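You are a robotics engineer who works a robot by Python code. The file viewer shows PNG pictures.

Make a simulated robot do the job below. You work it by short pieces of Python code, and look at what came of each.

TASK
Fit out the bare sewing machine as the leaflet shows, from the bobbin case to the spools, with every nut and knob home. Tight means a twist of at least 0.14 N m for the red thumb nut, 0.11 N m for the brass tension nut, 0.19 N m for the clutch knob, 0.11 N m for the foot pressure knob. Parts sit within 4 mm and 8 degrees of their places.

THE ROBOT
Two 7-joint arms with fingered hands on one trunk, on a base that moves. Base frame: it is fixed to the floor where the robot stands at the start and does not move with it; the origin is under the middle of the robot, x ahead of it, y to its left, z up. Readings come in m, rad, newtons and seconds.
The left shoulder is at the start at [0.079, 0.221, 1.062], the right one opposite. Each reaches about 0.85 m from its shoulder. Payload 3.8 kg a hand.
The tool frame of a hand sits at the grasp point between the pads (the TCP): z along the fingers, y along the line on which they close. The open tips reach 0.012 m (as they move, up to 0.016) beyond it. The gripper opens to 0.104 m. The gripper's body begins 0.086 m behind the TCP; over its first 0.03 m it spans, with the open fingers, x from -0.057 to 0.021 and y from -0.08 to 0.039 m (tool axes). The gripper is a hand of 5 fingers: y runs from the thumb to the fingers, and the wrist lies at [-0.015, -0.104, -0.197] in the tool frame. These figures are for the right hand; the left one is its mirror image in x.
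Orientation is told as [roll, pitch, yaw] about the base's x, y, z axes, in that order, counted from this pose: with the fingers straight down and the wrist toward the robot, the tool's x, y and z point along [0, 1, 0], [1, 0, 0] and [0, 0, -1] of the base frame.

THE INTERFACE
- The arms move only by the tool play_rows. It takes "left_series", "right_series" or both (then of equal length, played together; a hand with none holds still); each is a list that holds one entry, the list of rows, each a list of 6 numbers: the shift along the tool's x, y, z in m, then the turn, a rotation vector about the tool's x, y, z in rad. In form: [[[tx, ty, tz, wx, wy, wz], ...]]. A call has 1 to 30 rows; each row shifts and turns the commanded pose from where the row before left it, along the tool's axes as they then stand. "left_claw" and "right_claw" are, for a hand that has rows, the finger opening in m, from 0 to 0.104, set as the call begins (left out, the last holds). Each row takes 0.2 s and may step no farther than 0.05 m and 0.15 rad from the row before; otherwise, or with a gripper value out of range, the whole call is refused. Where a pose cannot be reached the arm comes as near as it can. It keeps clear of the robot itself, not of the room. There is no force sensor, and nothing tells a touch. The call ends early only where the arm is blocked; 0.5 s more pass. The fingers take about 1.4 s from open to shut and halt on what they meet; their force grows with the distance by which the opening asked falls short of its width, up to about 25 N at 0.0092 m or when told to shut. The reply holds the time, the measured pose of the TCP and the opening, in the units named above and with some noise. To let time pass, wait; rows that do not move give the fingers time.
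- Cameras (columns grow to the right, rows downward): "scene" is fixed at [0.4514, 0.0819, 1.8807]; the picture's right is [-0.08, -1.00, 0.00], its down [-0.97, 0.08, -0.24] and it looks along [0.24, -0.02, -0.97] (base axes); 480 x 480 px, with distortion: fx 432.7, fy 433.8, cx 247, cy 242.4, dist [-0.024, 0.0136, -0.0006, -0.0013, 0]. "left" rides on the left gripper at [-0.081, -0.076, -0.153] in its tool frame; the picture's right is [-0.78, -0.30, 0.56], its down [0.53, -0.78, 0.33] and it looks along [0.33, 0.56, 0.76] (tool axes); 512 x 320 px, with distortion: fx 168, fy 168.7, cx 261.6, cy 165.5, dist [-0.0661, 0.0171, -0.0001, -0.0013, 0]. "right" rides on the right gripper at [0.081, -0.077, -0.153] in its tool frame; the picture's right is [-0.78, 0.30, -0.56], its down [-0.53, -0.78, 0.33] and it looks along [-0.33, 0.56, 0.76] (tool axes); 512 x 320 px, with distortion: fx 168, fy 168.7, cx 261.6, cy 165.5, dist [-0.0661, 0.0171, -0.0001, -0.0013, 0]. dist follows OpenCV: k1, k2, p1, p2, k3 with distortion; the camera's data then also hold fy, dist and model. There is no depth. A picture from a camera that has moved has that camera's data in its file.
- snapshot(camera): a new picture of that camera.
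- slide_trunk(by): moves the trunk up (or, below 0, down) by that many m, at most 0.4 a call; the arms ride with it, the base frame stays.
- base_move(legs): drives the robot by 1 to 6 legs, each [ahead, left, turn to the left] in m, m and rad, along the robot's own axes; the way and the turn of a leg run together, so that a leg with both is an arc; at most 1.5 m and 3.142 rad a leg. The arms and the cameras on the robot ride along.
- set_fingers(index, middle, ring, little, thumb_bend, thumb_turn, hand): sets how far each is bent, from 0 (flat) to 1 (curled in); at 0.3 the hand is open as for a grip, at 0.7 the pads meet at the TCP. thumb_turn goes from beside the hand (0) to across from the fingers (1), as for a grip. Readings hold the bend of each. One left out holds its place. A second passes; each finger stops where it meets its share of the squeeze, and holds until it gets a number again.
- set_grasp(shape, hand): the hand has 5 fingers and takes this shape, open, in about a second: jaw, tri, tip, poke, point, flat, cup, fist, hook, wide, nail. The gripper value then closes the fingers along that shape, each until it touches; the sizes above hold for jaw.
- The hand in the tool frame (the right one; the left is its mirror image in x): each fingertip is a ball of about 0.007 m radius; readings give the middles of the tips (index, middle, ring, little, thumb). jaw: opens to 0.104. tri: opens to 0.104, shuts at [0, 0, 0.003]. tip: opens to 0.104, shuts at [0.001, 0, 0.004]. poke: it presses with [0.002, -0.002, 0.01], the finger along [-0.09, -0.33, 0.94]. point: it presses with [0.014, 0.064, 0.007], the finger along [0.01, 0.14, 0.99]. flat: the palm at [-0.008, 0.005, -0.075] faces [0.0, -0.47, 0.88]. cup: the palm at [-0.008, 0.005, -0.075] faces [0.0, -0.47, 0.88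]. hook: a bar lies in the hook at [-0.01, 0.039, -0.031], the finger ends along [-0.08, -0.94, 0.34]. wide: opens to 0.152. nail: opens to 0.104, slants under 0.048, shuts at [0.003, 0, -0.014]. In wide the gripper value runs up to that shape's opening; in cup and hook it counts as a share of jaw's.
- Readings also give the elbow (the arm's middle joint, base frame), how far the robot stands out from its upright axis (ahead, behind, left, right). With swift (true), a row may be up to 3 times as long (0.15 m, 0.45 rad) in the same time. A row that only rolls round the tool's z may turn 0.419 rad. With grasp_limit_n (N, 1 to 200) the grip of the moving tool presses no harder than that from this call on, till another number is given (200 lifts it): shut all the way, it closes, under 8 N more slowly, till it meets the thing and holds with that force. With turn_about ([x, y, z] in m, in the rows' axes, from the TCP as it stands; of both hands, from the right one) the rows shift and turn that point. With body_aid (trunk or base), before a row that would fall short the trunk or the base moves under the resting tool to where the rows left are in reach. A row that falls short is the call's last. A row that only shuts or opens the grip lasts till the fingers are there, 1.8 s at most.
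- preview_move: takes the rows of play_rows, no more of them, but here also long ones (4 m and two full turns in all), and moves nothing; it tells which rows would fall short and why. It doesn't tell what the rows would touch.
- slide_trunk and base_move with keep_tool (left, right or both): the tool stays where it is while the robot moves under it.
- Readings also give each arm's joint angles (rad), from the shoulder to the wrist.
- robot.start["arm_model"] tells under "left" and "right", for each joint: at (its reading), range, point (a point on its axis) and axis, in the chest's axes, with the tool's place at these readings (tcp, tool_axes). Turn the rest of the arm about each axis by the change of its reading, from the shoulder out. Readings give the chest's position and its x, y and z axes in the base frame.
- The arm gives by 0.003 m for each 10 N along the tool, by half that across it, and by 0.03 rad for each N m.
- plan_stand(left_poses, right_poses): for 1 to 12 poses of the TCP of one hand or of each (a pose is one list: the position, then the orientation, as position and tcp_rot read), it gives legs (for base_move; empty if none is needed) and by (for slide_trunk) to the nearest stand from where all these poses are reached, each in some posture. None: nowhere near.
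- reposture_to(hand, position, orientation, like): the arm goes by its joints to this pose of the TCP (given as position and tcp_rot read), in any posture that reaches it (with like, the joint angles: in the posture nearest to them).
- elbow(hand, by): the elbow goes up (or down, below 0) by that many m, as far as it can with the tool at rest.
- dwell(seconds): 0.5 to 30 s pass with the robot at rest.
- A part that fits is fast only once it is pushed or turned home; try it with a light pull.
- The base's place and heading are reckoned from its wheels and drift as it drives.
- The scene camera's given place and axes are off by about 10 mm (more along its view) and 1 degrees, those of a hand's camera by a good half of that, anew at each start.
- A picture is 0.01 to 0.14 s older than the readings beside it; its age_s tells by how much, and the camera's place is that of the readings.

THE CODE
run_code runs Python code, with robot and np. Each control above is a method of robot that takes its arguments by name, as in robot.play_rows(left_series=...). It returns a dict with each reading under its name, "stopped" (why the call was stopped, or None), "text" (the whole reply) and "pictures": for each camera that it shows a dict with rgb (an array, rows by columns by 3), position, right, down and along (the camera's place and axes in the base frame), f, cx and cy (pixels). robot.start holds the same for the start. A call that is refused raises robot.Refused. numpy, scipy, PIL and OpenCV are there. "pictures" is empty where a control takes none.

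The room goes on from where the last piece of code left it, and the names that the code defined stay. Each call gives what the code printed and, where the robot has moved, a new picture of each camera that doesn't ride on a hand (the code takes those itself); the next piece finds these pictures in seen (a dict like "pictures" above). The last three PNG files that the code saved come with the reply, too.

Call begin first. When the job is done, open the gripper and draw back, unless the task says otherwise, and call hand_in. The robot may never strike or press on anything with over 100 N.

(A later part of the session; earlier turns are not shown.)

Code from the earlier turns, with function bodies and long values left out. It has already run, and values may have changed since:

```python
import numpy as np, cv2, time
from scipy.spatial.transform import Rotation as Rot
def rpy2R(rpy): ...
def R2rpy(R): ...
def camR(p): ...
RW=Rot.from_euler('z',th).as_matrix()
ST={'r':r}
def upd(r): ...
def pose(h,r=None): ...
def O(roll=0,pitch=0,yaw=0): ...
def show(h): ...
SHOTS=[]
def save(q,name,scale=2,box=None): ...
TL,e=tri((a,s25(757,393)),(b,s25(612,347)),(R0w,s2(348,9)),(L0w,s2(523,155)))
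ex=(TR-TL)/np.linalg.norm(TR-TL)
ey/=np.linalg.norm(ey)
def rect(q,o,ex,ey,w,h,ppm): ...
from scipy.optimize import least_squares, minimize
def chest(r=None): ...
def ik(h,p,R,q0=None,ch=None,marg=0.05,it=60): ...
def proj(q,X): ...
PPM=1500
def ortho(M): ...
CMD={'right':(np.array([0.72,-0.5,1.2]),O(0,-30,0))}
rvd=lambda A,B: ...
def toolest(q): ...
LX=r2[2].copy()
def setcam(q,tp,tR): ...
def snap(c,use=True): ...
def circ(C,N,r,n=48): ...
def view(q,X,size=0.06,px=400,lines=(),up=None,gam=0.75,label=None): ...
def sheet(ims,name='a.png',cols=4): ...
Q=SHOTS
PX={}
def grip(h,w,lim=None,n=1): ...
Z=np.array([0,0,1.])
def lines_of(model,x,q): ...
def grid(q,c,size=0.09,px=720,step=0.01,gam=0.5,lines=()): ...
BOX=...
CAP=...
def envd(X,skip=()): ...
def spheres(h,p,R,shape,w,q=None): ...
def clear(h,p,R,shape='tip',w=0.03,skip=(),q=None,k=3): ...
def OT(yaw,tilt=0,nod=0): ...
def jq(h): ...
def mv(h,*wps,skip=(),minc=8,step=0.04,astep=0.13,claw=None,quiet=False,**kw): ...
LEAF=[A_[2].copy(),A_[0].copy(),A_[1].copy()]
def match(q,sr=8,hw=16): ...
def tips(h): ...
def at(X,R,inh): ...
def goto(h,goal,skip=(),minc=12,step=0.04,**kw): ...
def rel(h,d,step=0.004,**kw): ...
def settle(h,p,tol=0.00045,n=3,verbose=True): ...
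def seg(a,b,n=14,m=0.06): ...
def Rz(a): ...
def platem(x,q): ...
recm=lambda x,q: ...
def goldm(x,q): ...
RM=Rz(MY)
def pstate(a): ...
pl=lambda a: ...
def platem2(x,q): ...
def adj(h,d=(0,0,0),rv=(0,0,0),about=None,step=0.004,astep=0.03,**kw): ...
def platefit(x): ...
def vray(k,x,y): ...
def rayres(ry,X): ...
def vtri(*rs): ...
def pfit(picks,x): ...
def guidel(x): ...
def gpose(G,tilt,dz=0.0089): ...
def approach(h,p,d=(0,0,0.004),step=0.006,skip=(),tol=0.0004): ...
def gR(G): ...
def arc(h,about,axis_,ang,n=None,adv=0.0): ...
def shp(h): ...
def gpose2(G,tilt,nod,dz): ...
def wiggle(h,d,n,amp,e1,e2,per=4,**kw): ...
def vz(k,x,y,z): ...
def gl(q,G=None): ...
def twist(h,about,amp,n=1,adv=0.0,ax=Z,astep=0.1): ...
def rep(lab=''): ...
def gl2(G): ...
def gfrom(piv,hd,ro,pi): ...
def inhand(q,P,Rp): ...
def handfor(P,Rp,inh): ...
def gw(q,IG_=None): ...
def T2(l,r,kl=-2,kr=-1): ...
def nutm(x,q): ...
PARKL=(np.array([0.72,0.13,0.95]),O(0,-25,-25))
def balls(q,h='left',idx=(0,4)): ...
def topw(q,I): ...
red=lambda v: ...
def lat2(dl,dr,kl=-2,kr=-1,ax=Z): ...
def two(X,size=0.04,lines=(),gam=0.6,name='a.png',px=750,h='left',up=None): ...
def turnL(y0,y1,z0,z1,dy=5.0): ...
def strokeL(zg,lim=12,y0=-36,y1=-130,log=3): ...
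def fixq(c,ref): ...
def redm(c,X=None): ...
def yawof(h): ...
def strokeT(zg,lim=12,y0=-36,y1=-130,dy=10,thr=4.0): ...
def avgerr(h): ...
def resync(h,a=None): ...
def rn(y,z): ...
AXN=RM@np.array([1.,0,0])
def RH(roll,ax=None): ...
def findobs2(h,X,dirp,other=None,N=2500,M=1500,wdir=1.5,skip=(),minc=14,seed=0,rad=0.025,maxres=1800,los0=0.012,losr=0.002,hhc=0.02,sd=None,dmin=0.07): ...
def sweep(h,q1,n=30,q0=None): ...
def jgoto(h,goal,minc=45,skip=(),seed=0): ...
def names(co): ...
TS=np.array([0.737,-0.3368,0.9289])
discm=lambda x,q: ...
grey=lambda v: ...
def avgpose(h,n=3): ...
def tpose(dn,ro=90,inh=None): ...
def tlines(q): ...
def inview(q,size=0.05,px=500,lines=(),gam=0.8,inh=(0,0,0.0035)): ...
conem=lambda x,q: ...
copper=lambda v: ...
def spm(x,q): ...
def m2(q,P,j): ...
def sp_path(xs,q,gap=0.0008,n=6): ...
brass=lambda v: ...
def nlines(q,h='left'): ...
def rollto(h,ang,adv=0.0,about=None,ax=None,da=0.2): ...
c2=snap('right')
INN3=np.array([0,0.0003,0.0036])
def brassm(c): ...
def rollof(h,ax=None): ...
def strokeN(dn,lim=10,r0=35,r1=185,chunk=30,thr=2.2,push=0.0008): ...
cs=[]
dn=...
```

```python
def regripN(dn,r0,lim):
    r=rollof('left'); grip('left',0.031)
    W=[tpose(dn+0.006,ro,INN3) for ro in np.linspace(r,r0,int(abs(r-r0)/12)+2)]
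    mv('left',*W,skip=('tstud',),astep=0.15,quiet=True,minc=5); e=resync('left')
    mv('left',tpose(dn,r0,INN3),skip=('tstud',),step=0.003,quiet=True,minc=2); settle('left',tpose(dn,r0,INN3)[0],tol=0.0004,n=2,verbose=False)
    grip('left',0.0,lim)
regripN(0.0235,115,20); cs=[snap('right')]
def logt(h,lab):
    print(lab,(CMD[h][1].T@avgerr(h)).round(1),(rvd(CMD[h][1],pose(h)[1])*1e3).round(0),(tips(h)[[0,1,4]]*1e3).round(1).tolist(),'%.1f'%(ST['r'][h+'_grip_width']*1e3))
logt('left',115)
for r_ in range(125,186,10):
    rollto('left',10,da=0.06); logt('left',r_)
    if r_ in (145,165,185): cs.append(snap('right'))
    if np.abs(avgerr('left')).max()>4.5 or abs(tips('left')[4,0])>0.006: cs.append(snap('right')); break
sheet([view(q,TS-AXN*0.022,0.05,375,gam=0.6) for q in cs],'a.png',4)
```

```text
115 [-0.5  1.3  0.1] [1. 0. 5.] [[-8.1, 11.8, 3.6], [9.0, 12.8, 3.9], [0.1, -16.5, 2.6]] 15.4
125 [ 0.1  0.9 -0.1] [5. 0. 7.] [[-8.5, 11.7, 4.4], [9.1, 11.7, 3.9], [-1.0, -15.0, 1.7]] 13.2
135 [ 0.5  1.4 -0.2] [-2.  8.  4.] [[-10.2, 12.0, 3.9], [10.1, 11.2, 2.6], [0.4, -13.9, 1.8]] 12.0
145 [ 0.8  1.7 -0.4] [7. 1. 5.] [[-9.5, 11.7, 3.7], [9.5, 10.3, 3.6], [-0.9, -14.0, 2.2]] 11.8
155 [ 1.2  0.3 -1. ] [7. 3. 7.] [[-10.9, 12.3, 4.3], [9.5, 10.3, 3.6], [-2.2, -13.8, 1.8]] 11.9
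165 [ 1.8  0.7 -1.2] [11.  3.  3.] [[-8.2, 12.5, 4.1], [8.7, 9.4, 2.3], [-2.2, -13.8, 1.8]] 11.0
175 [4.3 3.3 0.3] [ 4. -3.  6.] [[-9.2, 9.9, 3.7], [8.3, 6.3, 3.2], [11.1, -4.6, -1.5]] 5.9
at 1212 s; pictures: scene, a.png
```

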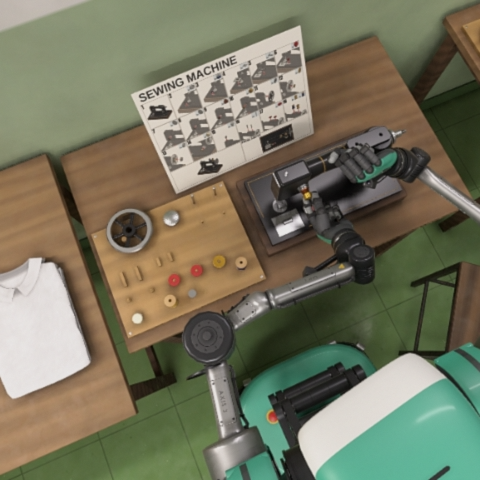

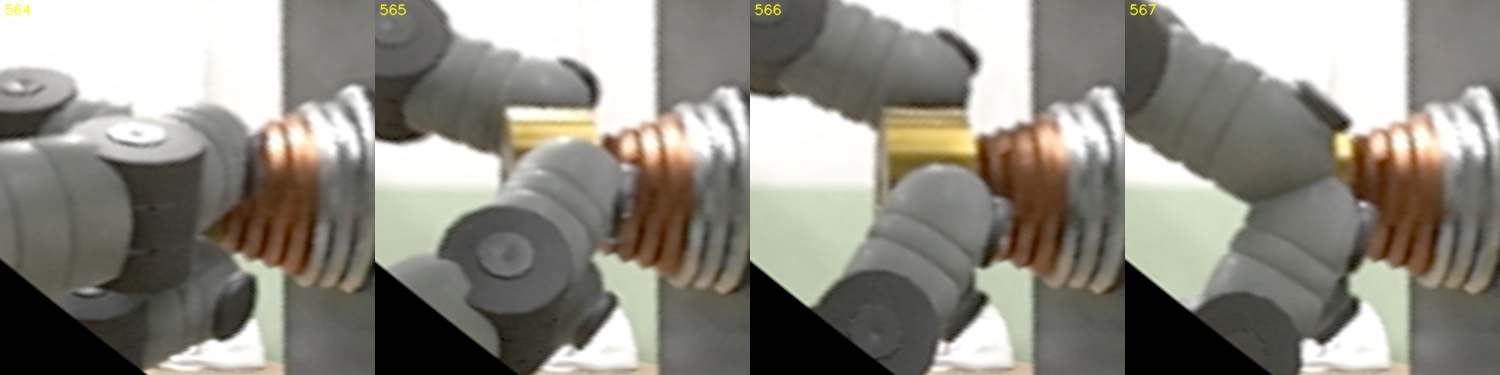

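```python
grip('left',0.031,n=3); c0=snap('right'); print(brassm(c0))
regripN(0.0235,135,24); logt('left',135)
for r_ in range(141,172,6):
    rollto('left',6,da=0.055); logt('left',r_); t=tips('left')
    if np.abs(avgerr('left')).max()>3.0 or t[4,0]>0.0025 or t[4,0]<-0.0035: break
grip('left',0.031,n=3); rel('left',-AXN*0.02,step=0.004); c1=snap('right'); print(brassm(c1))
sheet([view(q,TS-AXN*0.016,0.05,750,gam=0.6) for q in (c0,c1)],'a.png',2)
CAP['tnut']=(list(TS-AXN*0.029),list(TS),0.0105)
```

```text
(np.float64(28.1), np.float64(16.85))
135 [0.2 0.5 0.7] [-6.  2. -2.] [[-9.1, 11.3, 3.8], [9.8, 10.5, 3.1], [1.6, -15.5, 2.4]] 13.6
141 [-1.7 -0.7  1.2] [-2.  1. -2.] [[-10.4, 10.7, 4.5], [10.0, 10.9, 2.6], [0.8, -13.7, 1.8]] 11.0
147 [ 1.3 -0.6  0.3] [-1.  1.  0.] [[-10.3, 11.5, 4.2], [6.9, 10.8, 2.6], [-3.1, -13.7, 1.8]] 10.1
153 [0.2 0.3 0.6] [3. 4. 5.] [[-9.2, 12.0, 4.1], [9.8, 10.2, 2.6], [-2.0, -12.3, 1.9]] 10.9
159 [1.3 0.7 0.7] [ 3.  3. -2.] [[-7.0, 11.8, 3.3], [9.9, 8.9, 3.0], [-2.9, -14.1, 1.8]] 9.6
165 [1.4 0.2 0.8] [8. 4. 1.] [[-8.8, 11.7, 4.4], [9.9, 8.9, 3.0], [-3.4, -13.0, 1.7]] 9.5
171 [ 1.6 -0.2  0.8] [8. 5. 2.] [[-10.1, 12.3, 3.9], [9.9, 8.9, 3.0], [-3.4, -13.0, 1.7]] 9.6
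(np.float64(28.05), np.float64(17.1))
at 1227 s; pictures: scene, a.png
```

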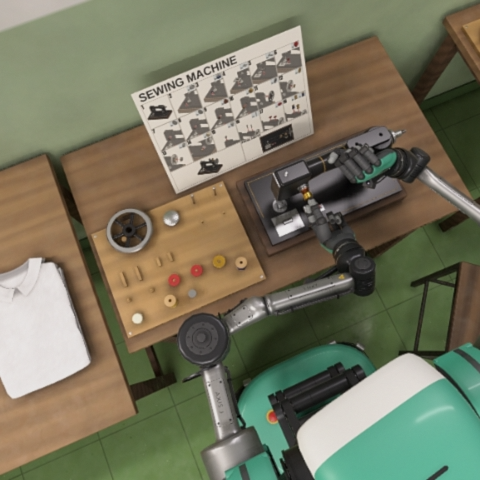

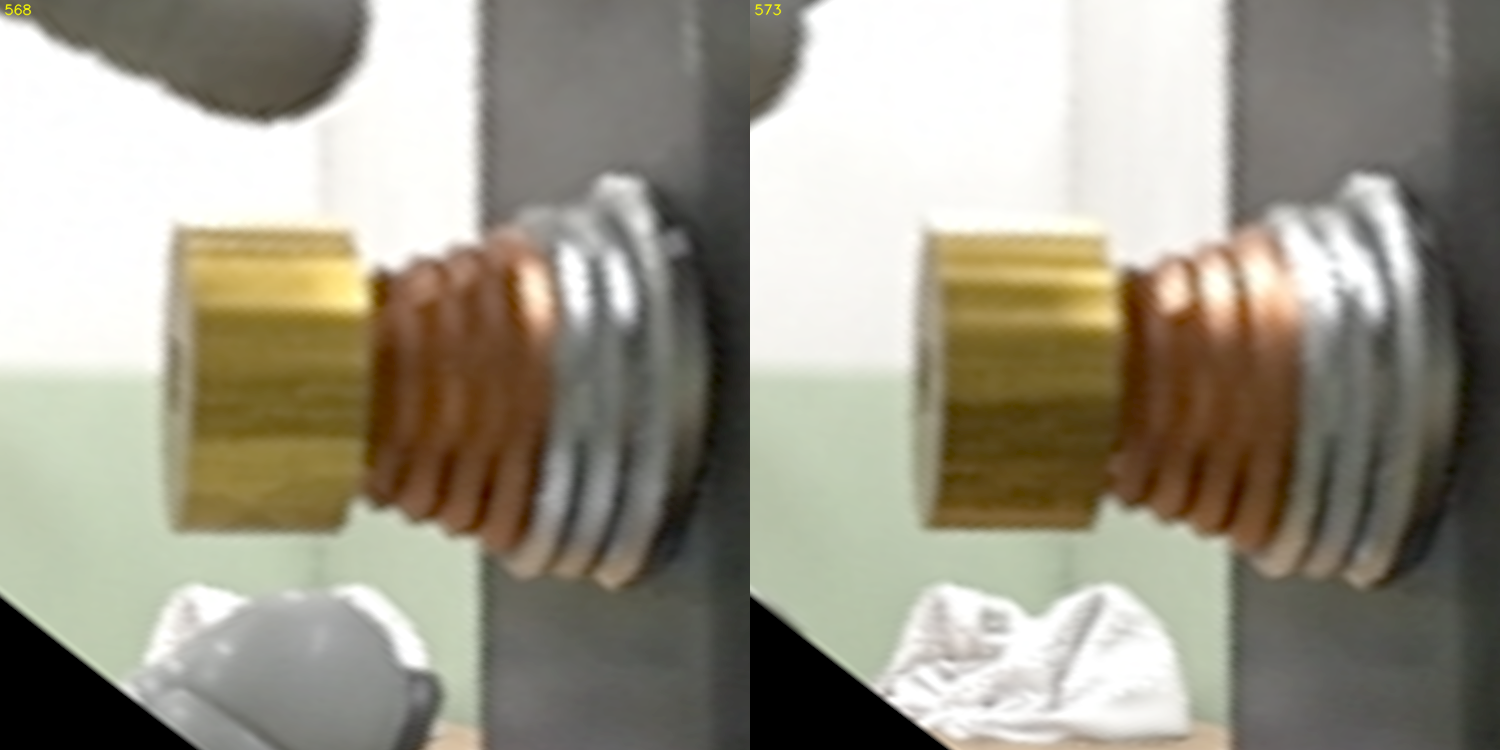

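```python
mv('left',*[tpose(0.08,ro,INN3) for ro in (170,140,115,90)],skip=('tstud',))
upd(robot.set_grasp(shape='fist',hand='left'))
XW=np.array([0.8523,0.0868,0.788])
OL=findobs2('left',XW,[-0.6,-0.8,0.12],skip=('wheel','board'),rad=0.07,los0=0.07,dmin=0.14,sd=[jq('left'),[1.4,1.2,-1.3,1.9,1.0,-1.0,0.5]],maxres=1300)
XS=np.array([0.757,-0.59,0.957])
OR=findobs2('right',XS,[-1,-0.25,0.1],skip=('shaft',),rad=0.04,los0=0.03,other=[(*PARKL,'fist',0.03,None)],sd=[jq('right'),[0.3,1.0,-0.5,2,-1.3,-1,2]])
```

```text
mv left (22.9, 'tnut', 'thumb') (87.0, 'little', 'palm')
obs s 7.11 [0.838 0.087 0.902] [ 75. -42. -24.] D 0.183 dir [-0.62 -0.77  0.18] uv [376. 222.] q [ 0.9  0.6 -0.9  1.6 -0.9 -1.2  0.8]
obs s 7.03 [ 0.894 -0.011  0.913] [121.  31.  -6.] D 0.208 dir [-0.52 -0.84  0.18] uv [391. 102.] q [ 1.4  0.1 -1.4  0.8 -0.4 -1.4 -0.5]
obs s 7.15 [0.855 0.09  0.906] [ 85. -15. -17.] D 0.168 dir [-0.59 -0.78  0.19] uv [378. 169.] q [ 1.1  0.5 -1.   1.4 -0.7 -1.3  0.2]
obs s 7.50 [ 0.809 -0.693  1.025] [-66. -38.  48.] D 0.116 dir [-0.97 -0.24  0.1 ] uv [161.  95.] q [ 1.4  1.5 -1.2  1.7 -0.9 -0.2  1.6]
obs s 7.50 [ 0.811 -0.703  0.905] [ 23. -47. -24.] D 0.106 dir [-0.97 -0.24  0.1 ] uv [142. 117.] q [ 1.1  1.4 -1.1  1.5 -0.8 -0.3  2.5]
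obs s 7.50 [ 0.807 -0.617  0.847] [ 61. -15. -41.] D 0.100 dir [-0.97 -0.24  0.1 ] uv [174. 127.] q [ 0.6  1.2 -0.5  1.5  0.4 -0.1  1.9]
at 1232 s; pictures: scene
```

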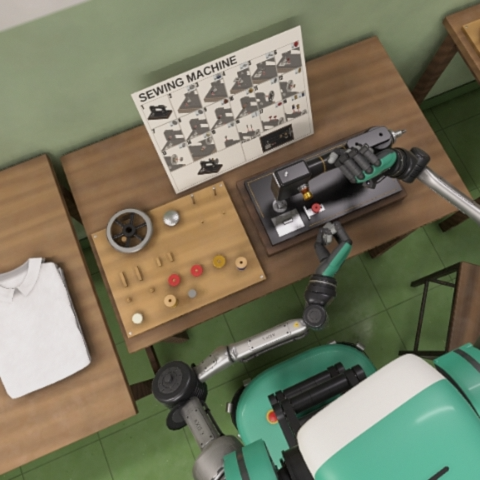

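```python
try: goto('left',OL[2][:2])
except RuntimeError as e: print(e); jgoto('left',OL[2])
aW=snap('left'); print(aW['nm'],resync('left',aW)); show('left')
try: goto('right',OR[0][:2])
except RuntimeError as e: print(e); jgoto('right',OR[0])
cX=snap('right'); print(cX['nm'],resync('right',cX)); show('right')
sheet([view(aW,XW,0.14,750,[[PX['wheel']]],gam=0.7),view(cX,XS,0.09,750,[seg([0.757,-0.56,0.957],[0.757,-0.62,0.957],m=0)],gam=0.6)],'a.png',2)
save(cX,'b.png',2.5); save(aW,'c.png',2.5)
```

```text
OFF [-0.0029  0.0018  0.0034] [ 0.0048 -0.0036  0.0105]
time_s: 1236.4
left_position: [0.772, 0.3713, 0.9094]
left_tcp_rot: [1.495, -0.267, 0.047]
left_grip_width: 0.0001
left_shape: fist
left_bend: [1.0, 1.0, 1.0, 1.0, 0.86, 0.85]
left_fingertips: [[-0.0044, -0.0043, -0.0564], [0.0099, -0.0074, -0.0577], [0.025, -0.0085, -0.0616], [0.0359, -0.0101, -0.0
mv left (14.1, 'board', 'cam') (94.3, 'fing', 'palm')
8 (array([-2.4,  1.6,  3.3]), array([-0.004 ,  0.0028, -0.0097]))
left p [0.8517 0.0923 0.9094] rpy [ 85.7 -15.3 -16.8] w 0.0001 q [ 1.08  0.45 -0.92  1.41 -0.76 -1.32  0.16] t 1236.4
mv right (19.2, 'dial', 'cam') (305.5, 'thumb', 'wrist')
0 (array([-0.4,  0.4, -0.4]), array([ 0.001,  0.002, -0.005]))
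right p [ 0.8093 -0.6929  1.0249] rpy [-66.2 -38.3  48.8] w 0.096 q [ 1.34  1.5  -1.15  1.68 -0.91 -0.22  1.63] t 1238.9
at 1239 s; pictures: scene, a.png, b.png, c.png
```

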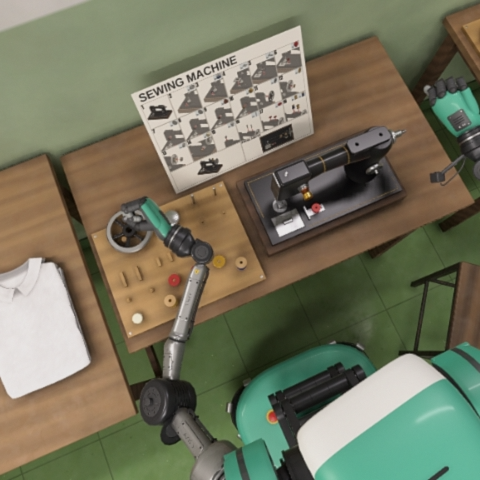

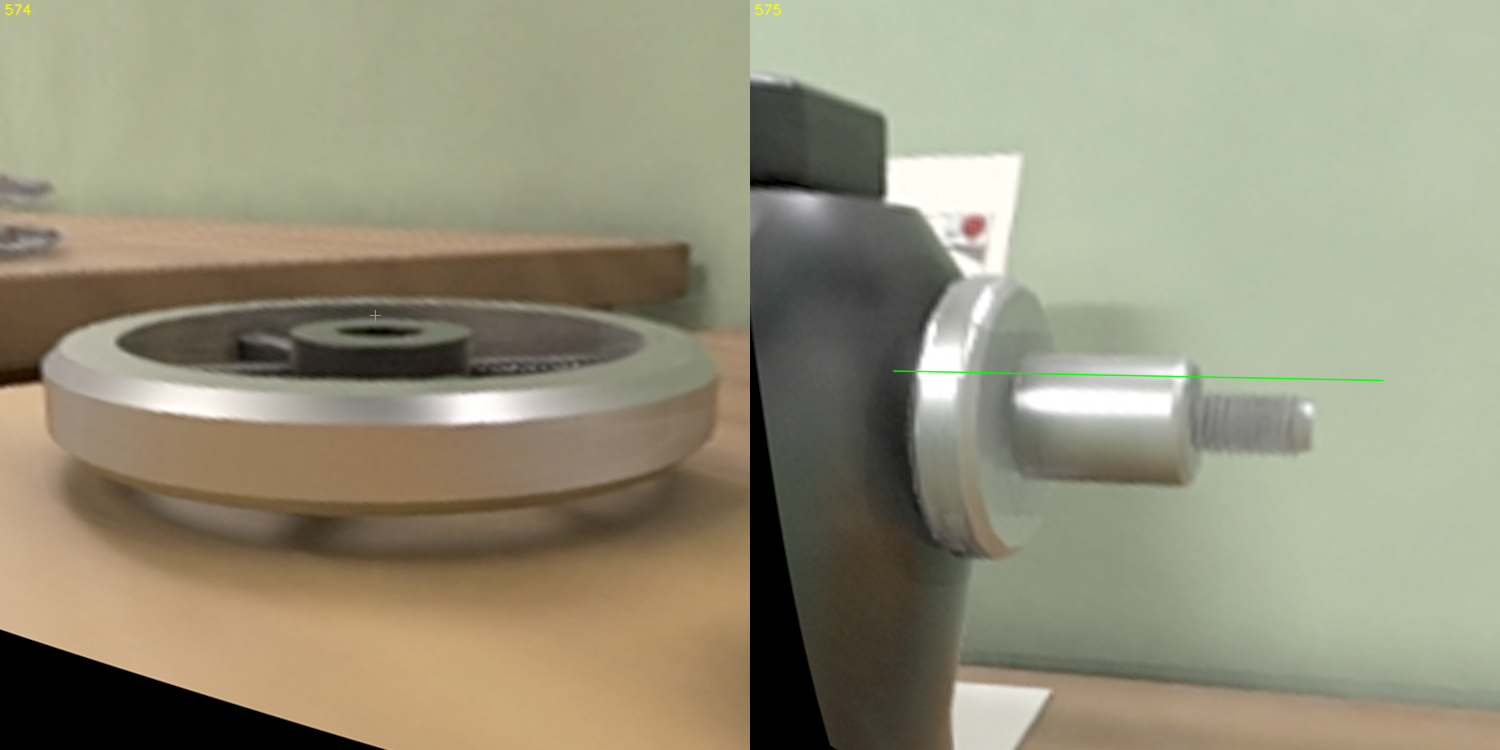

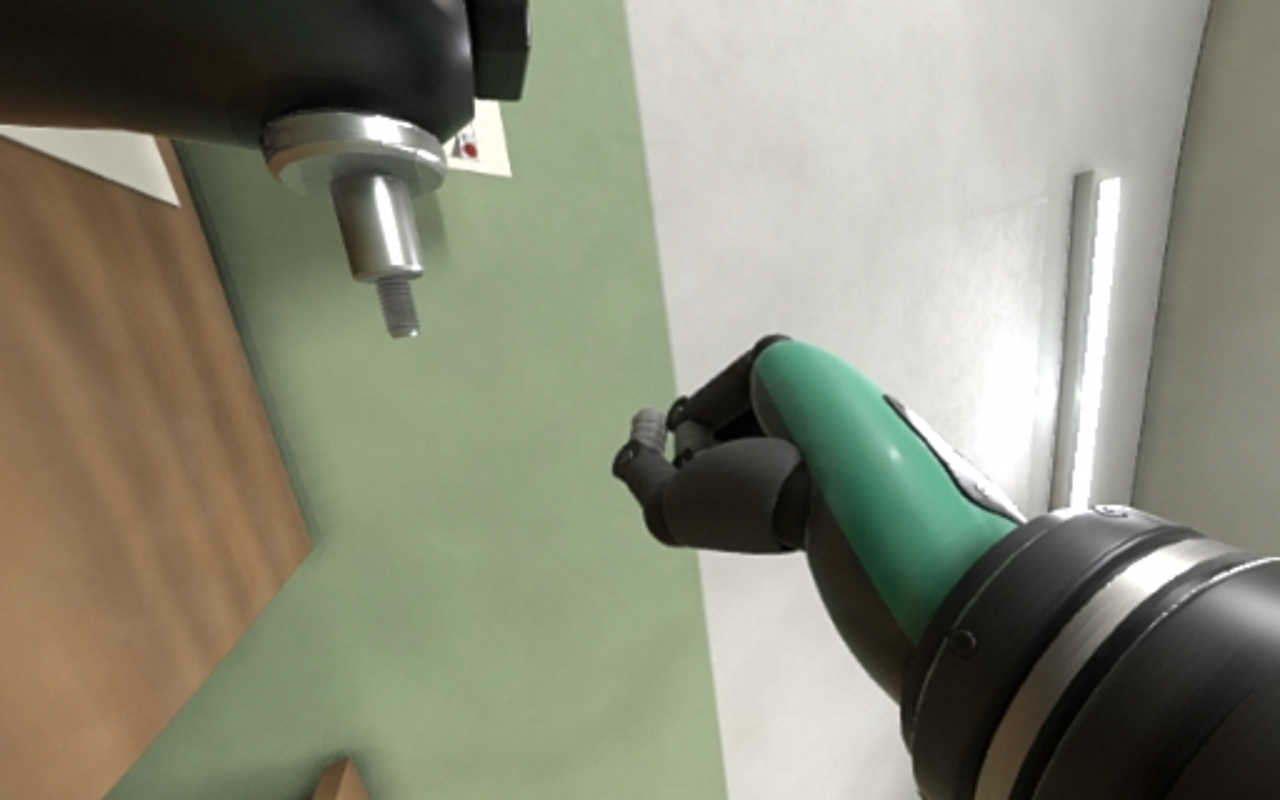

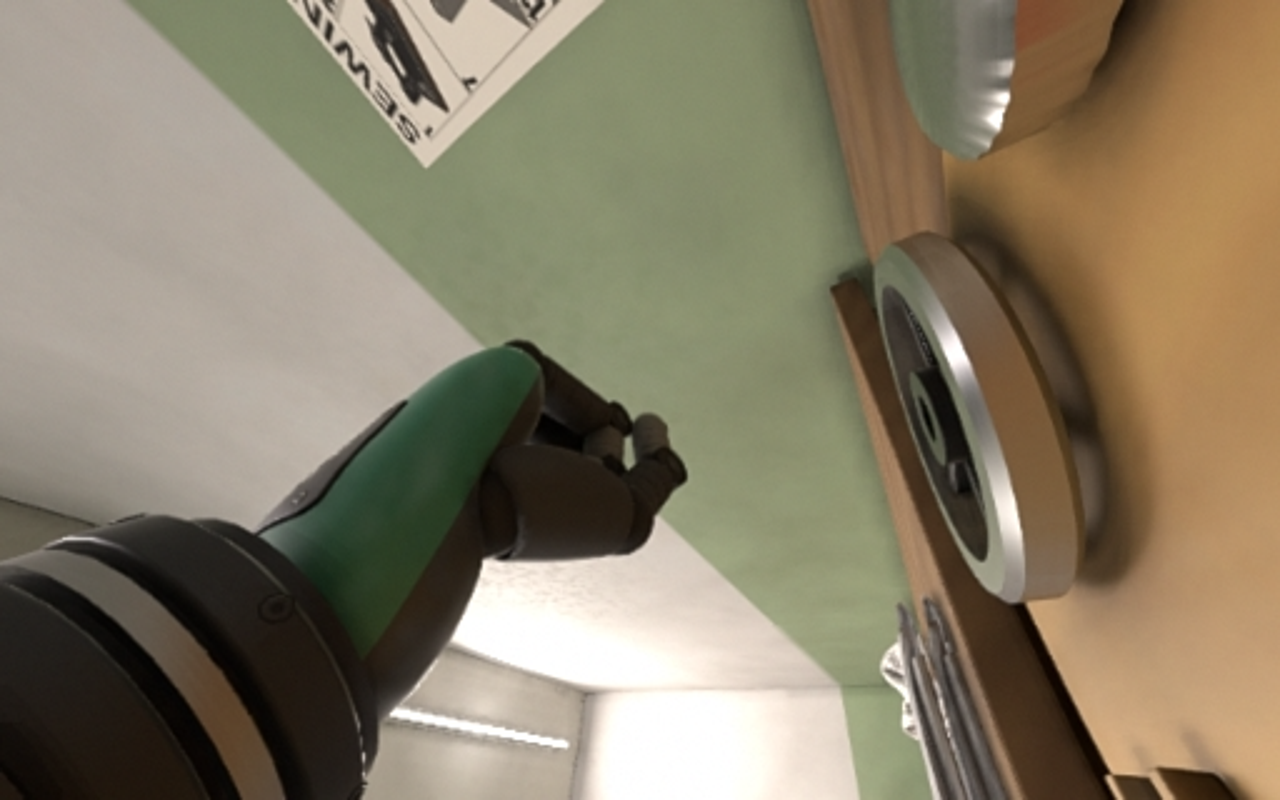

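```python
print(type(LEAF),getattr(LEAF,'shape',None),PPM)
OR2=findobs2('right',XS+[0,0,-0.005],[-0.25,-0.25,1],skip=('shaft',),rad=0.04,los0=0.03,sd=[jq('right'),[1.0,1.0,-0.8,1.8,-0.8,-1,1]])
try: goto('right',OR2[0][:2])
except RuntimeError as e: print(e); jgoto('right',OR2[0])
cY=snap('right'); print(cY['nm'],resync('right',cY)); show('right')
sheet([view(q,XS+[0,0,-0.005],0.075,750,(),gam=0.6,up=u) for q,u in ((cX,Z),(cY,np.array([1.,0,0])))],'a.png',2)
L_=LEAF if LEAF.ndim==3 else np.stack([LEAF]*3,-1)
cv2.imwrite('b.png',cv2.resize(np.clip(L_,0,255).astype(np.uint8)[...,::-1],None,fx=1500/L_.shape[1],fy=1500/L_.shape[1],interpolation=cv2.INTER_CUBIC))
```

```text
<class 'list'> None 1500
obs s 7.50 [ 0.726 -0.656  0.862] [ 19.  14. -62.] D 0.100 dir [-0.23 -0.24  0.94] uv [162. 213.] q [ 1.5  1.3 -1.2  1.6  1.1 -1.3  1.5]
obs s 7.50 [ 0.646 -0.598  0.898] [ -1.  32. -94.] D 0.123 dir [-0.23 -0.24  0.94] uv [136. 162.] q [ 2.2  1.3 -1.9  1.6  1.6 -1.7  2. ]
obs s 7.50 [ 0.703 -0.656  0.862] [ 12.  31. -13.] D 0.098 dir [-0.24 -0.24  0.94] uv [197. 112.] q [ 1.7  1.1 -1.3  1.   1.6 -1.5  0.3]
mv right (25.3, 'shaft', 'thumb') (402.1, 'cam', 'wrist')
0 (array([ 0.1, -0.3,  0.5]), array([-0.0008, -0.0028,  0.0048]))
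right p [ 0.7264 -0.6564  0.862 ] rpy [ 19.   13.9 -61.9] w 0.096 q [ 1.42  1.32 -1.11  1.6   1.13 -1.3   1.51] t 1242.8
Traceback (most recent call last):
  File "code214", line 8, in <module>
    L_=LEAF if LEAF.ndim==3 else np.stack([LEAF]*3,-1)
               ^^^^^^^^^
AttributeError: 'list' object has no attribute 'ndim'
at 1243 s; pictures: scene, a.png
```

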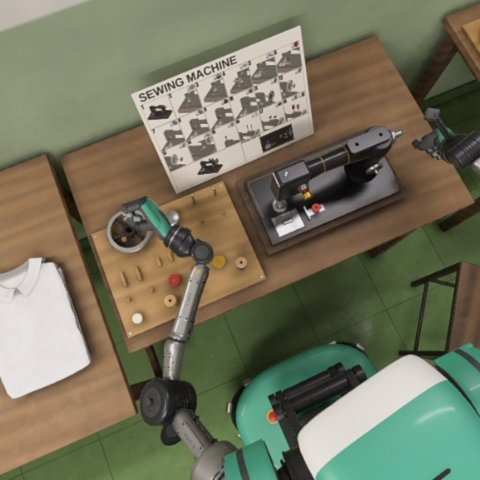

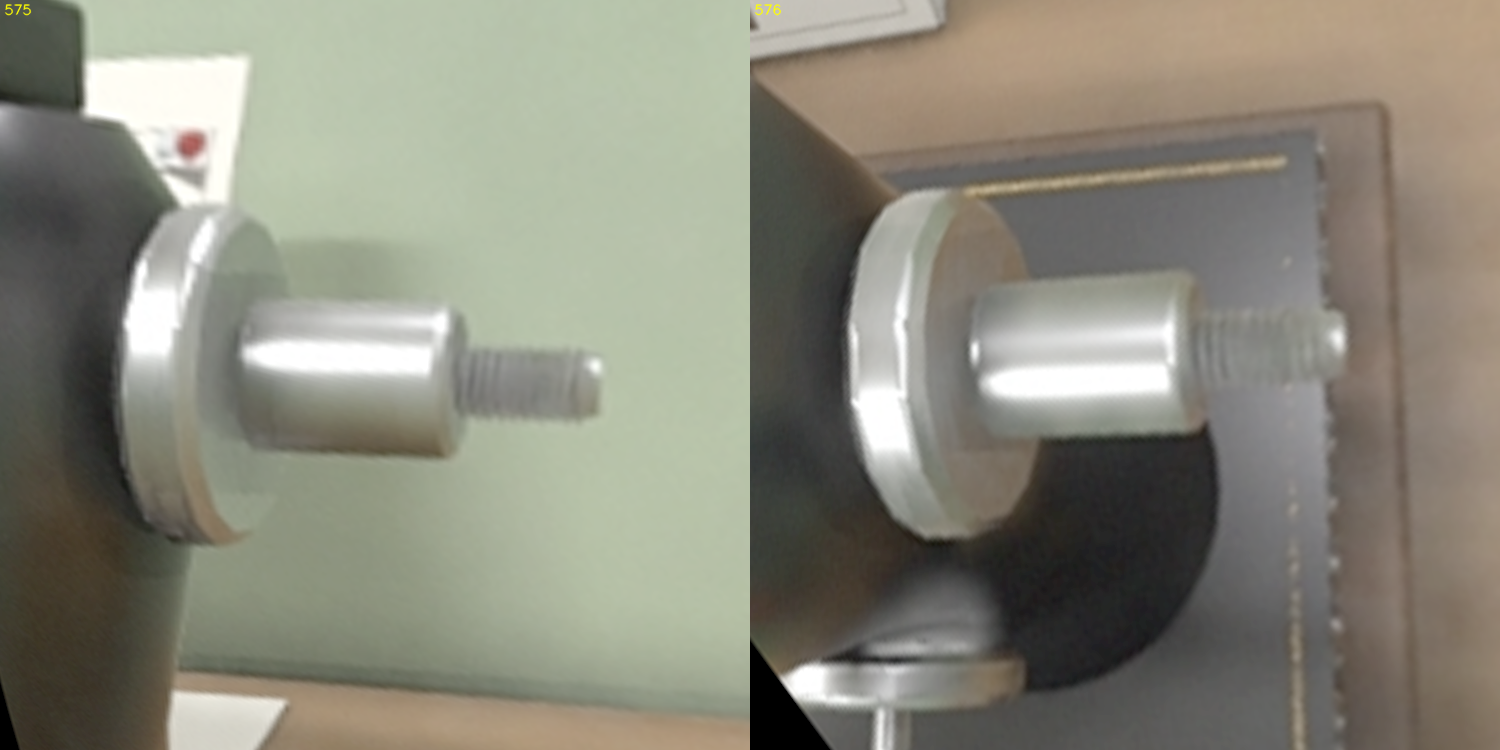

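```python
for nm,(l,r) in dict(tip=((602,386),(597,346)),sh=((461,382),(449,352)),col=((243,374),(232,362))).items(): print(nm,T2(l,r))
for k,(x,y1,y2) in enumerate(((400,302,456),(540,350,420))): print('d',(y2-y1)/10)
cands=sorted([q for q in Q if q['cam']!='scene' and q.get('nm',0)>100],key=lambda q:np.linalg.norm(q['position']-(TL+ex*0.21+ey*0.18)))
print([(q['id'],q['nm'],round(float(np.linalg.norm(q['position']-(TL+ex*0.21+ey*0.18))),3)) for q in cands[:8]]); print(type(LEAF[0]),len(LEAF))
q=cands[0]; im=rect(q,TL+ey*0.08,ex,ey,0.425,0.22,3600); cv2.imwrite('b.png',im[...,::-1])
```

```text
tip (array([ 0.7589, -0.612 ,  0.9513]), array([0.2386, 0.2386]))
sh (array([ 0.7591, -0.5979,  0.9513]), array([0.4785, 0.4785]))
col (array([ 0.7594, -0.5749,  0.9515]), array([0.454, 0.454]))
d 15.4
d 7.0
[(26, 117, 0.284), (25, 115, 0.285), (27, 117, 0.287), (29, 117, 0.287), (28, 117, 0.287), (1, 102, 0.311), (191, 102, 0.379), (192, 102, 0.379)]
<class 'numpy.ndarray'> 3
at 1243 s; pictures: b.png
```

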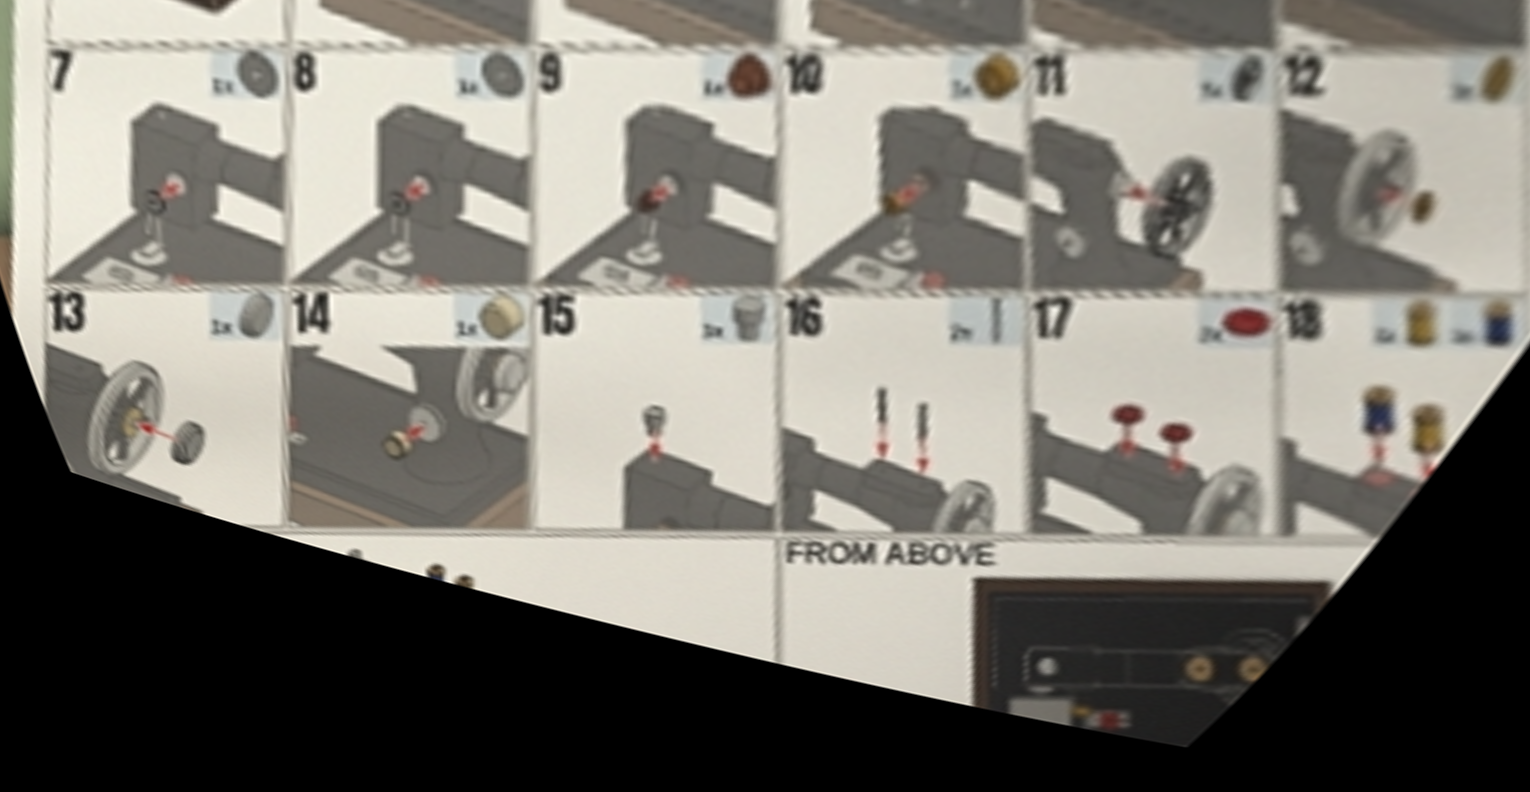

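```python
AXL=RM@np.array([0,1.,0]); SH=np.array([0.7593,-0.575,0.9514])
CAP['shaft']=(list(SH),list(SH-AXL*0.023),0.0078); CAP['shaft2']=(list(SH),list(SH-AXL*0.037),0.0036); CAP['collar']=(list(SH+AXL*0.007),list(SH),0.0182)
CAP['arm']=([0.761,-0.35,0.952],[0.759,-0.54,0.952],0.024); CAP['pillar']=([0.759,-0.531,0.82],[0.759,-0.531,0.979],0.036)
cp,cR=chest(); print(cp,cR.round(3)); print({k:v for k,v in ST['r'].items() if 'base' in k or 'out' in k or 'trunk' in k})
def chs(dn,dl,dyaw=0):
    c0=np.array([0.13,-0.2,0]); Rb=Rz(np.radians(dyaw)); return c0+np.array([dn,dl,0])+Rb@(cp-c0),Rb@cR
sdR=[[1.2,0.6,-0.8,1.4,-0.3,-1.2,1.0],[1.2,1.2,-1.1,1.4,0.8,-1.0,0.3],[0.8,1.0,-0.6,1.4,-0.8,-0.6,1.5],[1.2,1.2,-1.1,1.4,1.5,-1.2,-1],[1.2,0.2,-1.1,1.2,0.5,-1.0,0.3]]
def ok(h,p,R,ch,sd):
    for s in sd:
        q,e=ik(h,p,R,s,ch,marg=0.12,it=40)
        if e<1e-3 and q[3]>0.45: return q
for dn,dl in ((0.1,0.0),(0.1,0.1),(0.14,0.05),(0.14,0.1),(0.14,-0.05),(0.1,-0.1)):
    ch=chs(dn,dl); out=[]
    out.append([y for y in range(-45,100,15) if ok('right',at(np.array([0.852,0.087,0.786]),OT(y),np.array([-0.009,0,-0.005])),OT(y),ch,sdR) is not None])
    out.append([y for y in range(-45,100,15) if ok('right',np.array([0.841,-0.024,0.786]),OT(y),ch,sdR) is not None])
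    out.append([ro for ro in range(-30,240,15) if all(ok('right',SH-AXL*d,RH(ro,AXL),ch,sdR) is not None for d in (0.02,0.075))])
    print(dn,dl,out)
```

```text
[ 0.1723 -0.1977  1.0737] [[ 0.971  0.001  0.24 ]
 [-0.001  1.    -0.   ]
 [-0.24   0.     0.971]]
{"right joints allow a turn about the tool's z of": [1.571, -2.269], 'trunk travel left (down, up)': [-0.15, 0.306], 'stands out': [0.745, 0.35, 0.407, 0.559]}
0.1 0.0 [[], [0, 15, 30, 45, 60, 75], [45, 60, 75, 90, 105, 120, 135, 150, 165, 180]]
0.1 0.1 [[15, 30, 45, 60, 75], [-45, -30, -15, 0, 15, 30, 45, 60, 75, 90], []]
0.14 0.05 [[30, 45, 60, 75], [-30, -15, 0, 15, 30, 45, 60, 75, 90], [60, 75, 90, 105, 120, 135, 150, 165]]
0.14 0.1 [[0, 15, 30, 45, 60, 75, 90], [-45, -30, -15, 0, 15, 30, 45, 60, 75, 90], [105, 120]]
0.14 -0.05 [[], [15, 30, 45, 60, 75], [15, 30, 45, 60, 75, 90, 105, 120, 135, 150, 165, 180, 195]]
0.1 -0.1 [[], [], [15, 30, 45, 60, 75, 90, 105, 120, 135, 150, 165, 180, 195]]
at 1243 s; pictures: none, as the robot has not moved
```

```python
s=snap('scene')
sheet([grid(s,np.array([0.4,-0.2,z]),1.3,750,0.1,0.6,[circ([0.13,-0.2,z],Z,0.25),circ([0.27,-0.15,z],Z,0.25),circ([0.27,-0.15,z],Z,0.29)]) for z in (0.03,0.27)],'a.png',2)
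print(ST['r']['text'][-900:])
```

```text
8], [-0.02, 0.0189, -0.0187]]
left_joint angles: [1.07, 0.45, -0.918, 1.407, -0.766, -1.318, 0.169]
left_elbow: [0.3578, 0.2608, 0.8937]
right_position: [0.9039, -0.3763, 0.862]
right_tcp_rot: [0.331, 0.242, -0.74]
right_grip_width: 0.096
right_shape: fist
right_bend: [1.0, 1.0, 1.0, 1.0, 0.86, 0.85]
right_fingertips: [[0.0048, -0.0055, -0.0576], [-0.0094, -0.0073, -0.0573], [-0.026, -0.0101, -0.0633], [-0.0374, -0.0093, -0.0654], [0.0194, 0.0184, -0.0188]]
right_joint angles: [1.422, 1.316, -1.108, 1.595, 1.127, -1.297, 1.513]
right_elbow: [0.5212, -0.5521, 1.039]
right joints allow a turn about the tool's z of: [1.571, -2.269]
trunk travel left (down, up): [-0.15, 0.306]
robot x, y, heading: [0.1881, -0.1416, 0.341]
stands out: [0.745, 0.35, 0.407, 0.559]
chest position: [0.2284, -0.1289, 1.0737]
chest axes: [[0.9155, 0.323, -0.2399], [-0.3327, 0.943, 0.0001], [0.2262, 0.0797, 0.9708]]
at 1243 s; pictures: a.png
```

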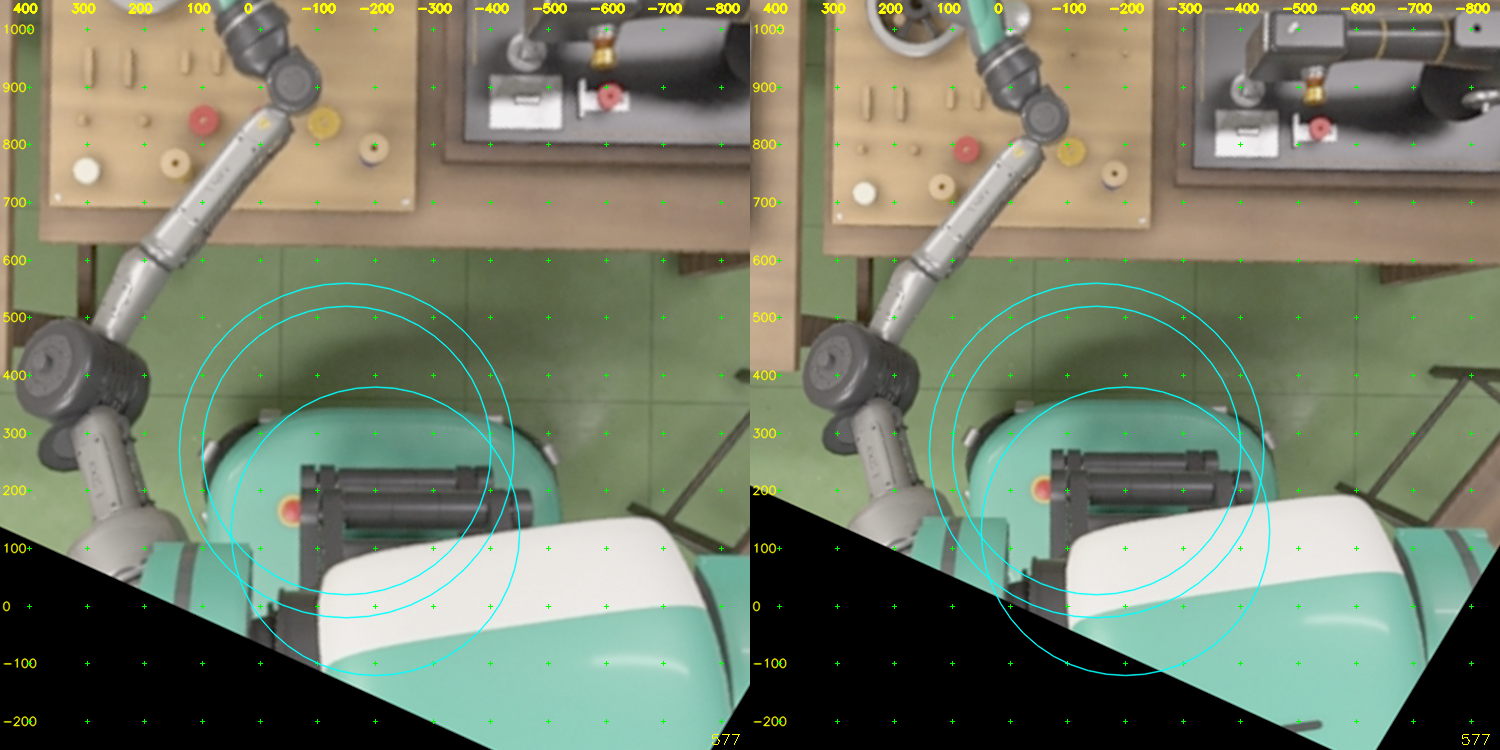

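```python
RW0=RW.copy(); WOFF=np.zeros(3)
def pose(h,r=None):
    r=r or ST['r']; return RW.T@np.array(r[h+'_position'])+WOFF, RW.T@rpy2R(r[h+'_tcp_rot'])
def chest(r=None):
    r=r or ST['r']; return RW.T@np.array(r['chest position'])+WOFF, RW.T@Rot.from_matrix(np.array(r['chest axes']).T).as_matrix()
def repost(h,p,R,like=None):
    a=dict(hand=h,position=[float(x) for x in RW@(np.array(p)-WOFF)],orientation=[float(x) for x in R2rpy(RW@R)])
    if like is not None: a['like']=[float(x) for x in like]
    return upd(robot.reposture_to(**a))
def _snap(c):
    r=robot.snapshot(camera=c); q=dict(r['pictures'][c]); Rw_,t_=(RW0,np.zeros(3)) if c=='scene' else (RW,WOFF)
    for k in ('position','right','down','along'): q[k]=Rw_.T@np.array(q[k])
    q['position']=q['position']+t_; q['dist']=np.array(q['dist']); q['cam']=c
    if c!='scene':
        q['tp'],q['tR']=pose(c); q['tips']=np.array(ST['r'][c+'_fingertips']); q['q']=np.array(ST['r'][c+'_joint angles']); q['ch']=chest()
    q['cmd']={k:(v[0].copy(),v[1].copy()) for k,v in CMD.items()}
    q['Rn']=ortho(camR(q)); q['pn']=q['position'].copy(); q['rd']={k:v for k,v in ST['r'].items() if k not in('pictures','text')}
    q['id']=len(SHOTS); SHOTS.append(q); return q
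def register(qs,sr=22,apply=True):
    "planar drift of the odometry from leaflet matches in the shots qs"
    global RW,WOFF
    c0=np.array([0.75,-0.25,0]); T=[toolest(q) for q in qs]; x=np.zeros(3+6*len(qs))
    def cam(i,x):
        Rd=Rz(x[2]); n=x[3+6*i:9+6*i]; return setcam(qs[i],c0+Rd@(T[i][0]-c0)+np.r_[x[:2],0]+n[:3],Rot.from_rotvec(n[3:]).as_matrix()@Rd@T[i][1])
    for it,s_ in enumerate((sr,8)):
        M=[match(cam(i,x),sr=s_) for i in range(len(qs))]; M=[(np.array(list(m.keys()),int),np.array(list(m.values()))) for m in M]
        def F(x):
            out=[((proj(cam(i,x),LX[ii])-uv)/0.15).ravel() for i,(ii,uv) in enumerate(M) if len(ii)]
            return np.r_[np.concatenate(out),x[3:]/np.tile([.0006]*3+[.0015]*3,len(qs)),x[:3]/[.02,.02,.03]]
        s=least_squares(F,x,loss='soft_l1' if it==0 else 'cauchy',x_scale=0.001,max_nfev=30); x=s.x
    print('reg',(x[:3]*1e3).round(2),'n',[len(m[0]) for m in M],'med px %.2f'%(0.15*np.median(np.abs(s.fun))),'nuis',(x[3:]*1e3).round(1))
    if apply:
        Rd=Rz(x[2]); WOFF=c0+Rd@(WOFF-c0)+np.r_[x[:2],0]; RW=RW@Rd.T
        for h in CMD: CMD[h]=(c0+Rd@(CMD[h][0]-c0)+np.r_[x[:2],0],Rd@CMD[h][1])
    return x
HL=(np.array([0.66,-0.08,1.08]),O(0,-45,-25)); HR=(np.array([0.66,-0.52,1.12]),O(0,-45,15))
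for h,P in (('right',HR),('left',HL)):
    try: goto(h,P)
    except RuntimeError as e:
        print(h,e); q,e=ik(h,*P,[0.8,1.0,-0.6,2.0,0.6 if h=='left' else -0.6,-1,0.3 if h=='left' else 1.0]); jgoto(h,(*P,q))
    show(h)
for h in CMD: print(h,[clear(h,CMD[h][0]+np.array([0.14,0.05,0])*s,CMD[h][1],'fist',0.03,(),None,k=1) for s in (0,0.5,1,1.2)])
qs=[snap('left',False),snap('right',False)]; x=register(qs,apply=False)
```

```text
mv right (22.4, 'shaft2', 'thumb') (433.8, 'cam', 'wrist')
right p [ 0.6612 -0.5199  1.1205] rpy [ -0.4 -45.2  15.2] w 0.096 q [ 1.62  1.82 -0.97  2.24  1.38 -0.47  0.47] t 1246.0
mv left (32.1, 'washer', 'cam') (344.2, 'cam', 'cam')
left p [ 0.6595 -0.0797  1.0794] rpy [  0.1 -45.  -25.2] w 0.0001 q [ 0.82  0.5  -0.12  2.43  0.63 -1.32  0.31] t 1249.0
right [[(165.8, 'top', 'thumb')], [(136.2, 'top', 'thumb')], [(132.4, 'top', 'thumb')], [(135.0, 'top', 'thumb')]]
left [[(227.2, 'head', 'thumb')], [(231.7, 'head', 'thumb')], [(252.7, 'head', 'thumb')], [(240.0, 'leaf', 'thumb')]]
reg [-1.05  0.28 -0.46] n [107, 101] med px 0.04 nuis [ 0.   0.4 -0.   0.  -0.1 -0.3 -0.  -0.3  0.5  0.5 -1.1  0.4]
at 1249 s; pictures: scene
```

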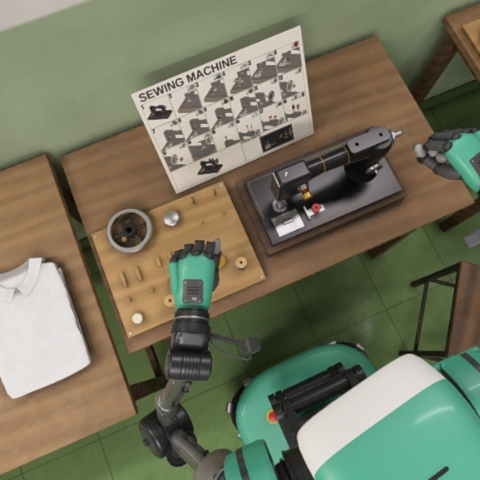

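```python
BOX['side']=([0.40,0.244,0.70],[1.15,1.0,0.83])
for h in CMD:
    print(h,RW.T@np.array(ST['r'][h+'_elbow']))
    X,a_,N=spheres(h,*CMD[h],'fist',0.03,jq(h)); X=X+[0.14,0.05,0]; D=envd(X); print(sorted((round(float((d-a_).min()*1e3),1),k,N[(d-a_).argmin()]) for k,d in D.items())[:3])
```

```text
right [ 0.1669 -0.7083  1.0876]
[(132.4, 'top', 'thumb'), (149.4, 'arm', 'thumb'), (150.5, 'pillar', 'thumb')]
left [0.3776 0.1595 0.8605]
[(-19.6, 'side', 'arm'), (47.0, 'table', 'arm'), (55.5, 'board', 'arm')]
at 1249 s; pictures: none, as the robot has not moved
```

```python
r=upd(robot.elbow(hand='left',by=0.14)); print(RW.T@np.array(r['left_elbow'])); show('left')
X,a_,N=spheres('left',*CMD['left'],'fist',0.03,jq('left')); D=envd(X+[0.14,0.05,0]); cl=sorted((round(float((d-a_).min()*1e3),1),k) for k,d in D.items())[:3]; print(cl)
assert cl[0][0]>40
def drive(legs):
    r=upd(robot.base_move(legs=legs)); print(r.get('stopped'),r.get('robot x, y, heading'))
    for h in CMD: CMD[h]=pose(h)
    x=register([snap('left',False),snap('right',False)])
    for h in CMD: print(h,resync(h),Q[-1]['nm'],Q[-1].get('dx')); show(h)
    print('chest',chest()[0])
drive([[0.14,0.05,0.0]])
```

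```text
[0.3297 0.2853 1.0035]
left p [ 0.6587 -0.0794  1.0796] rpy [  0.  -44.9 -25.2] w 0.0001 q [ 1.15  1.16 -0.56  2.43  0.72 -0.92  0.86] t 1250.5
[(107.4, 'side'), (228.4, 'table'), (235.4, 'board')]
None [0.3062, -0.0522, 0.33]
reg [0.69 0.62 0.98] n [134, 133] med px 0.02 nuis [-0.   0.4  0.3 -0.6 -0.5 -1.3  0.  -0.4  0.  -0.4 -1.4  0.9]
right (array([-0.3, -0.5, -0.3]), array([ 0.0003, -0.    , -0.0001])) 133 [ 0.     -0.0004  0.0001 -0.0005 -0.0013  0.0009]
right p [ 0.8022 -0.4705  1.1208] rpy [ -0.1 -45.2  15. ] w 0.096 q [ 1.64  1.82 -1.    2.24  1.37 -0.47  0.48] t 1252.7
left (array([0.2, 0.4, 0.4]), array([-0.0002, -0.0004, -0.0002])) 134 [-0.0001  0.0004  0.0003 -0.0006 -0.0003 -0.001 ]
left p [ 0.8016 -0.0305  1.0784] rpy [  0.  -44.9 -25.3] w 0.0001 q [ 1.15  1.16 -0.56  2.43  0.72 -0.92  0.86] t 1252.7
chest [ 0.3156 -0.1479  1.0716]
at 1253 s; pictures: scene
```

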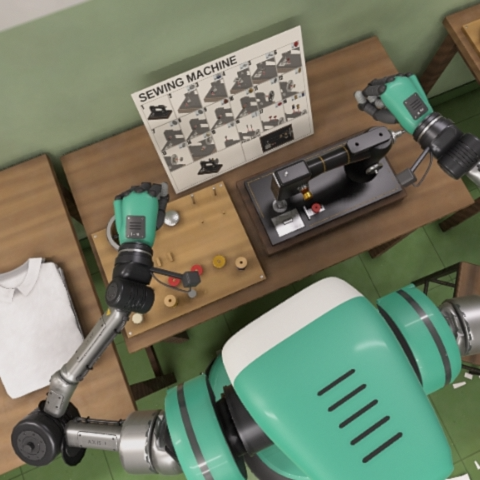

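```python
aT=Q[-1] if Q[-1]['cam']=='left' else Q[-2]
PARKL=(np.array([0.80,0.27,1.12]),O(0,-45,-10))
goto('left',(np.array([0.82,0.2,1.02]),O(0,-20,-40))); aT2=snap('left'); print(aT2['nm'])
goto('left',PARKL); show('left')
upd(robot.set_grasp(shape='wide',hand='right'))
for w in (0.152,0.135,0.12,0.11,0.135):
    grip('right',w,25,n=2); print(w,ST['r']['right_grip_width'],(tips('right')*1e3).round(1).tolist())
whm=lambda x,q:[(circ(x[:3]-Z*0.002,Z,x[3],96),'hull',0),(circ(x[:3]-Z*(x[4]-0.002),Z,x[3],96),'hull',0),(circ(x[:3],Z,x[3]-0.003,96),'hull',0),(circ(x[:3]-Z*x[4],Z,x[3]-0.003,96),'hull',0)]
WH=np.r_[0.8523,0.0868,0.7945,0.059,0.016]
qs=[aW,aT2,aT,Q[79],Q[388]]
sheet([view(q,WH[:3],0.14,500,lines_of(whm,WH,q)+[circ(WH[:3]+Z*0.002,Z,0.008),circ(WH[:3]+Z*0.002,Z,0.016)],gam=0.8) for q in qs],'a.png',3)
```

```text
mv left (116.7, 'side', 'arm') (367.8, 'cam', 'cam')
129
mv left (185.9, 'side', 'arm') (597.7, 'cam', 'cam')
left p [0.7993 0.269  1.1205] rpy [  0.2 -45.   -9.9] w 0.0001 q [ 1.11  2.12 -0.72  2.08  2.31 -0.17 -0.33] t 1256.0
0.152 0.152 [[6.1, 83.6, -15.4], [-11.3, 83.9, -12.4], [-28.3, 83.9, -17.2], [-45.2, 76.1, -35.8], [-0.3, -83.6, -15.3]]
0.135 0.1336 [[6.3, 75.6, -7.3], [-11.3, 76.2, -6.1], [-27.2, 74.8, -10.0], [-43.5, 68.1, -27.6], [-1.6, -74.2, -6.9]]
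0.12 0.1181 [[6.5, 62.9, -0.3], [-10.8, 64.9, 0.2], [-27.1, 68.2, -4.2], [-43.4, 64.2, -24.1], [0.3, -61.4, -0.8]]
0.11 0.1107 [[6.4, 60.5, 1.3], [-10.8, 62.1, 1.9], [-26.7, 61.9, -1.1], [-42.5, 61.8, -20.5], [-0.2, -62.4, -0.7]]
0.135 0.1349 [[6.1, 73.7, -7.8], [-10.6, 73.7, -5.9], [-27.0, 75.3, -9.1], [-43.1, 69.6, -28.2], [-1.1, -74.9, -8.2]]
at 1263 s; pictures: scene, a.png
```

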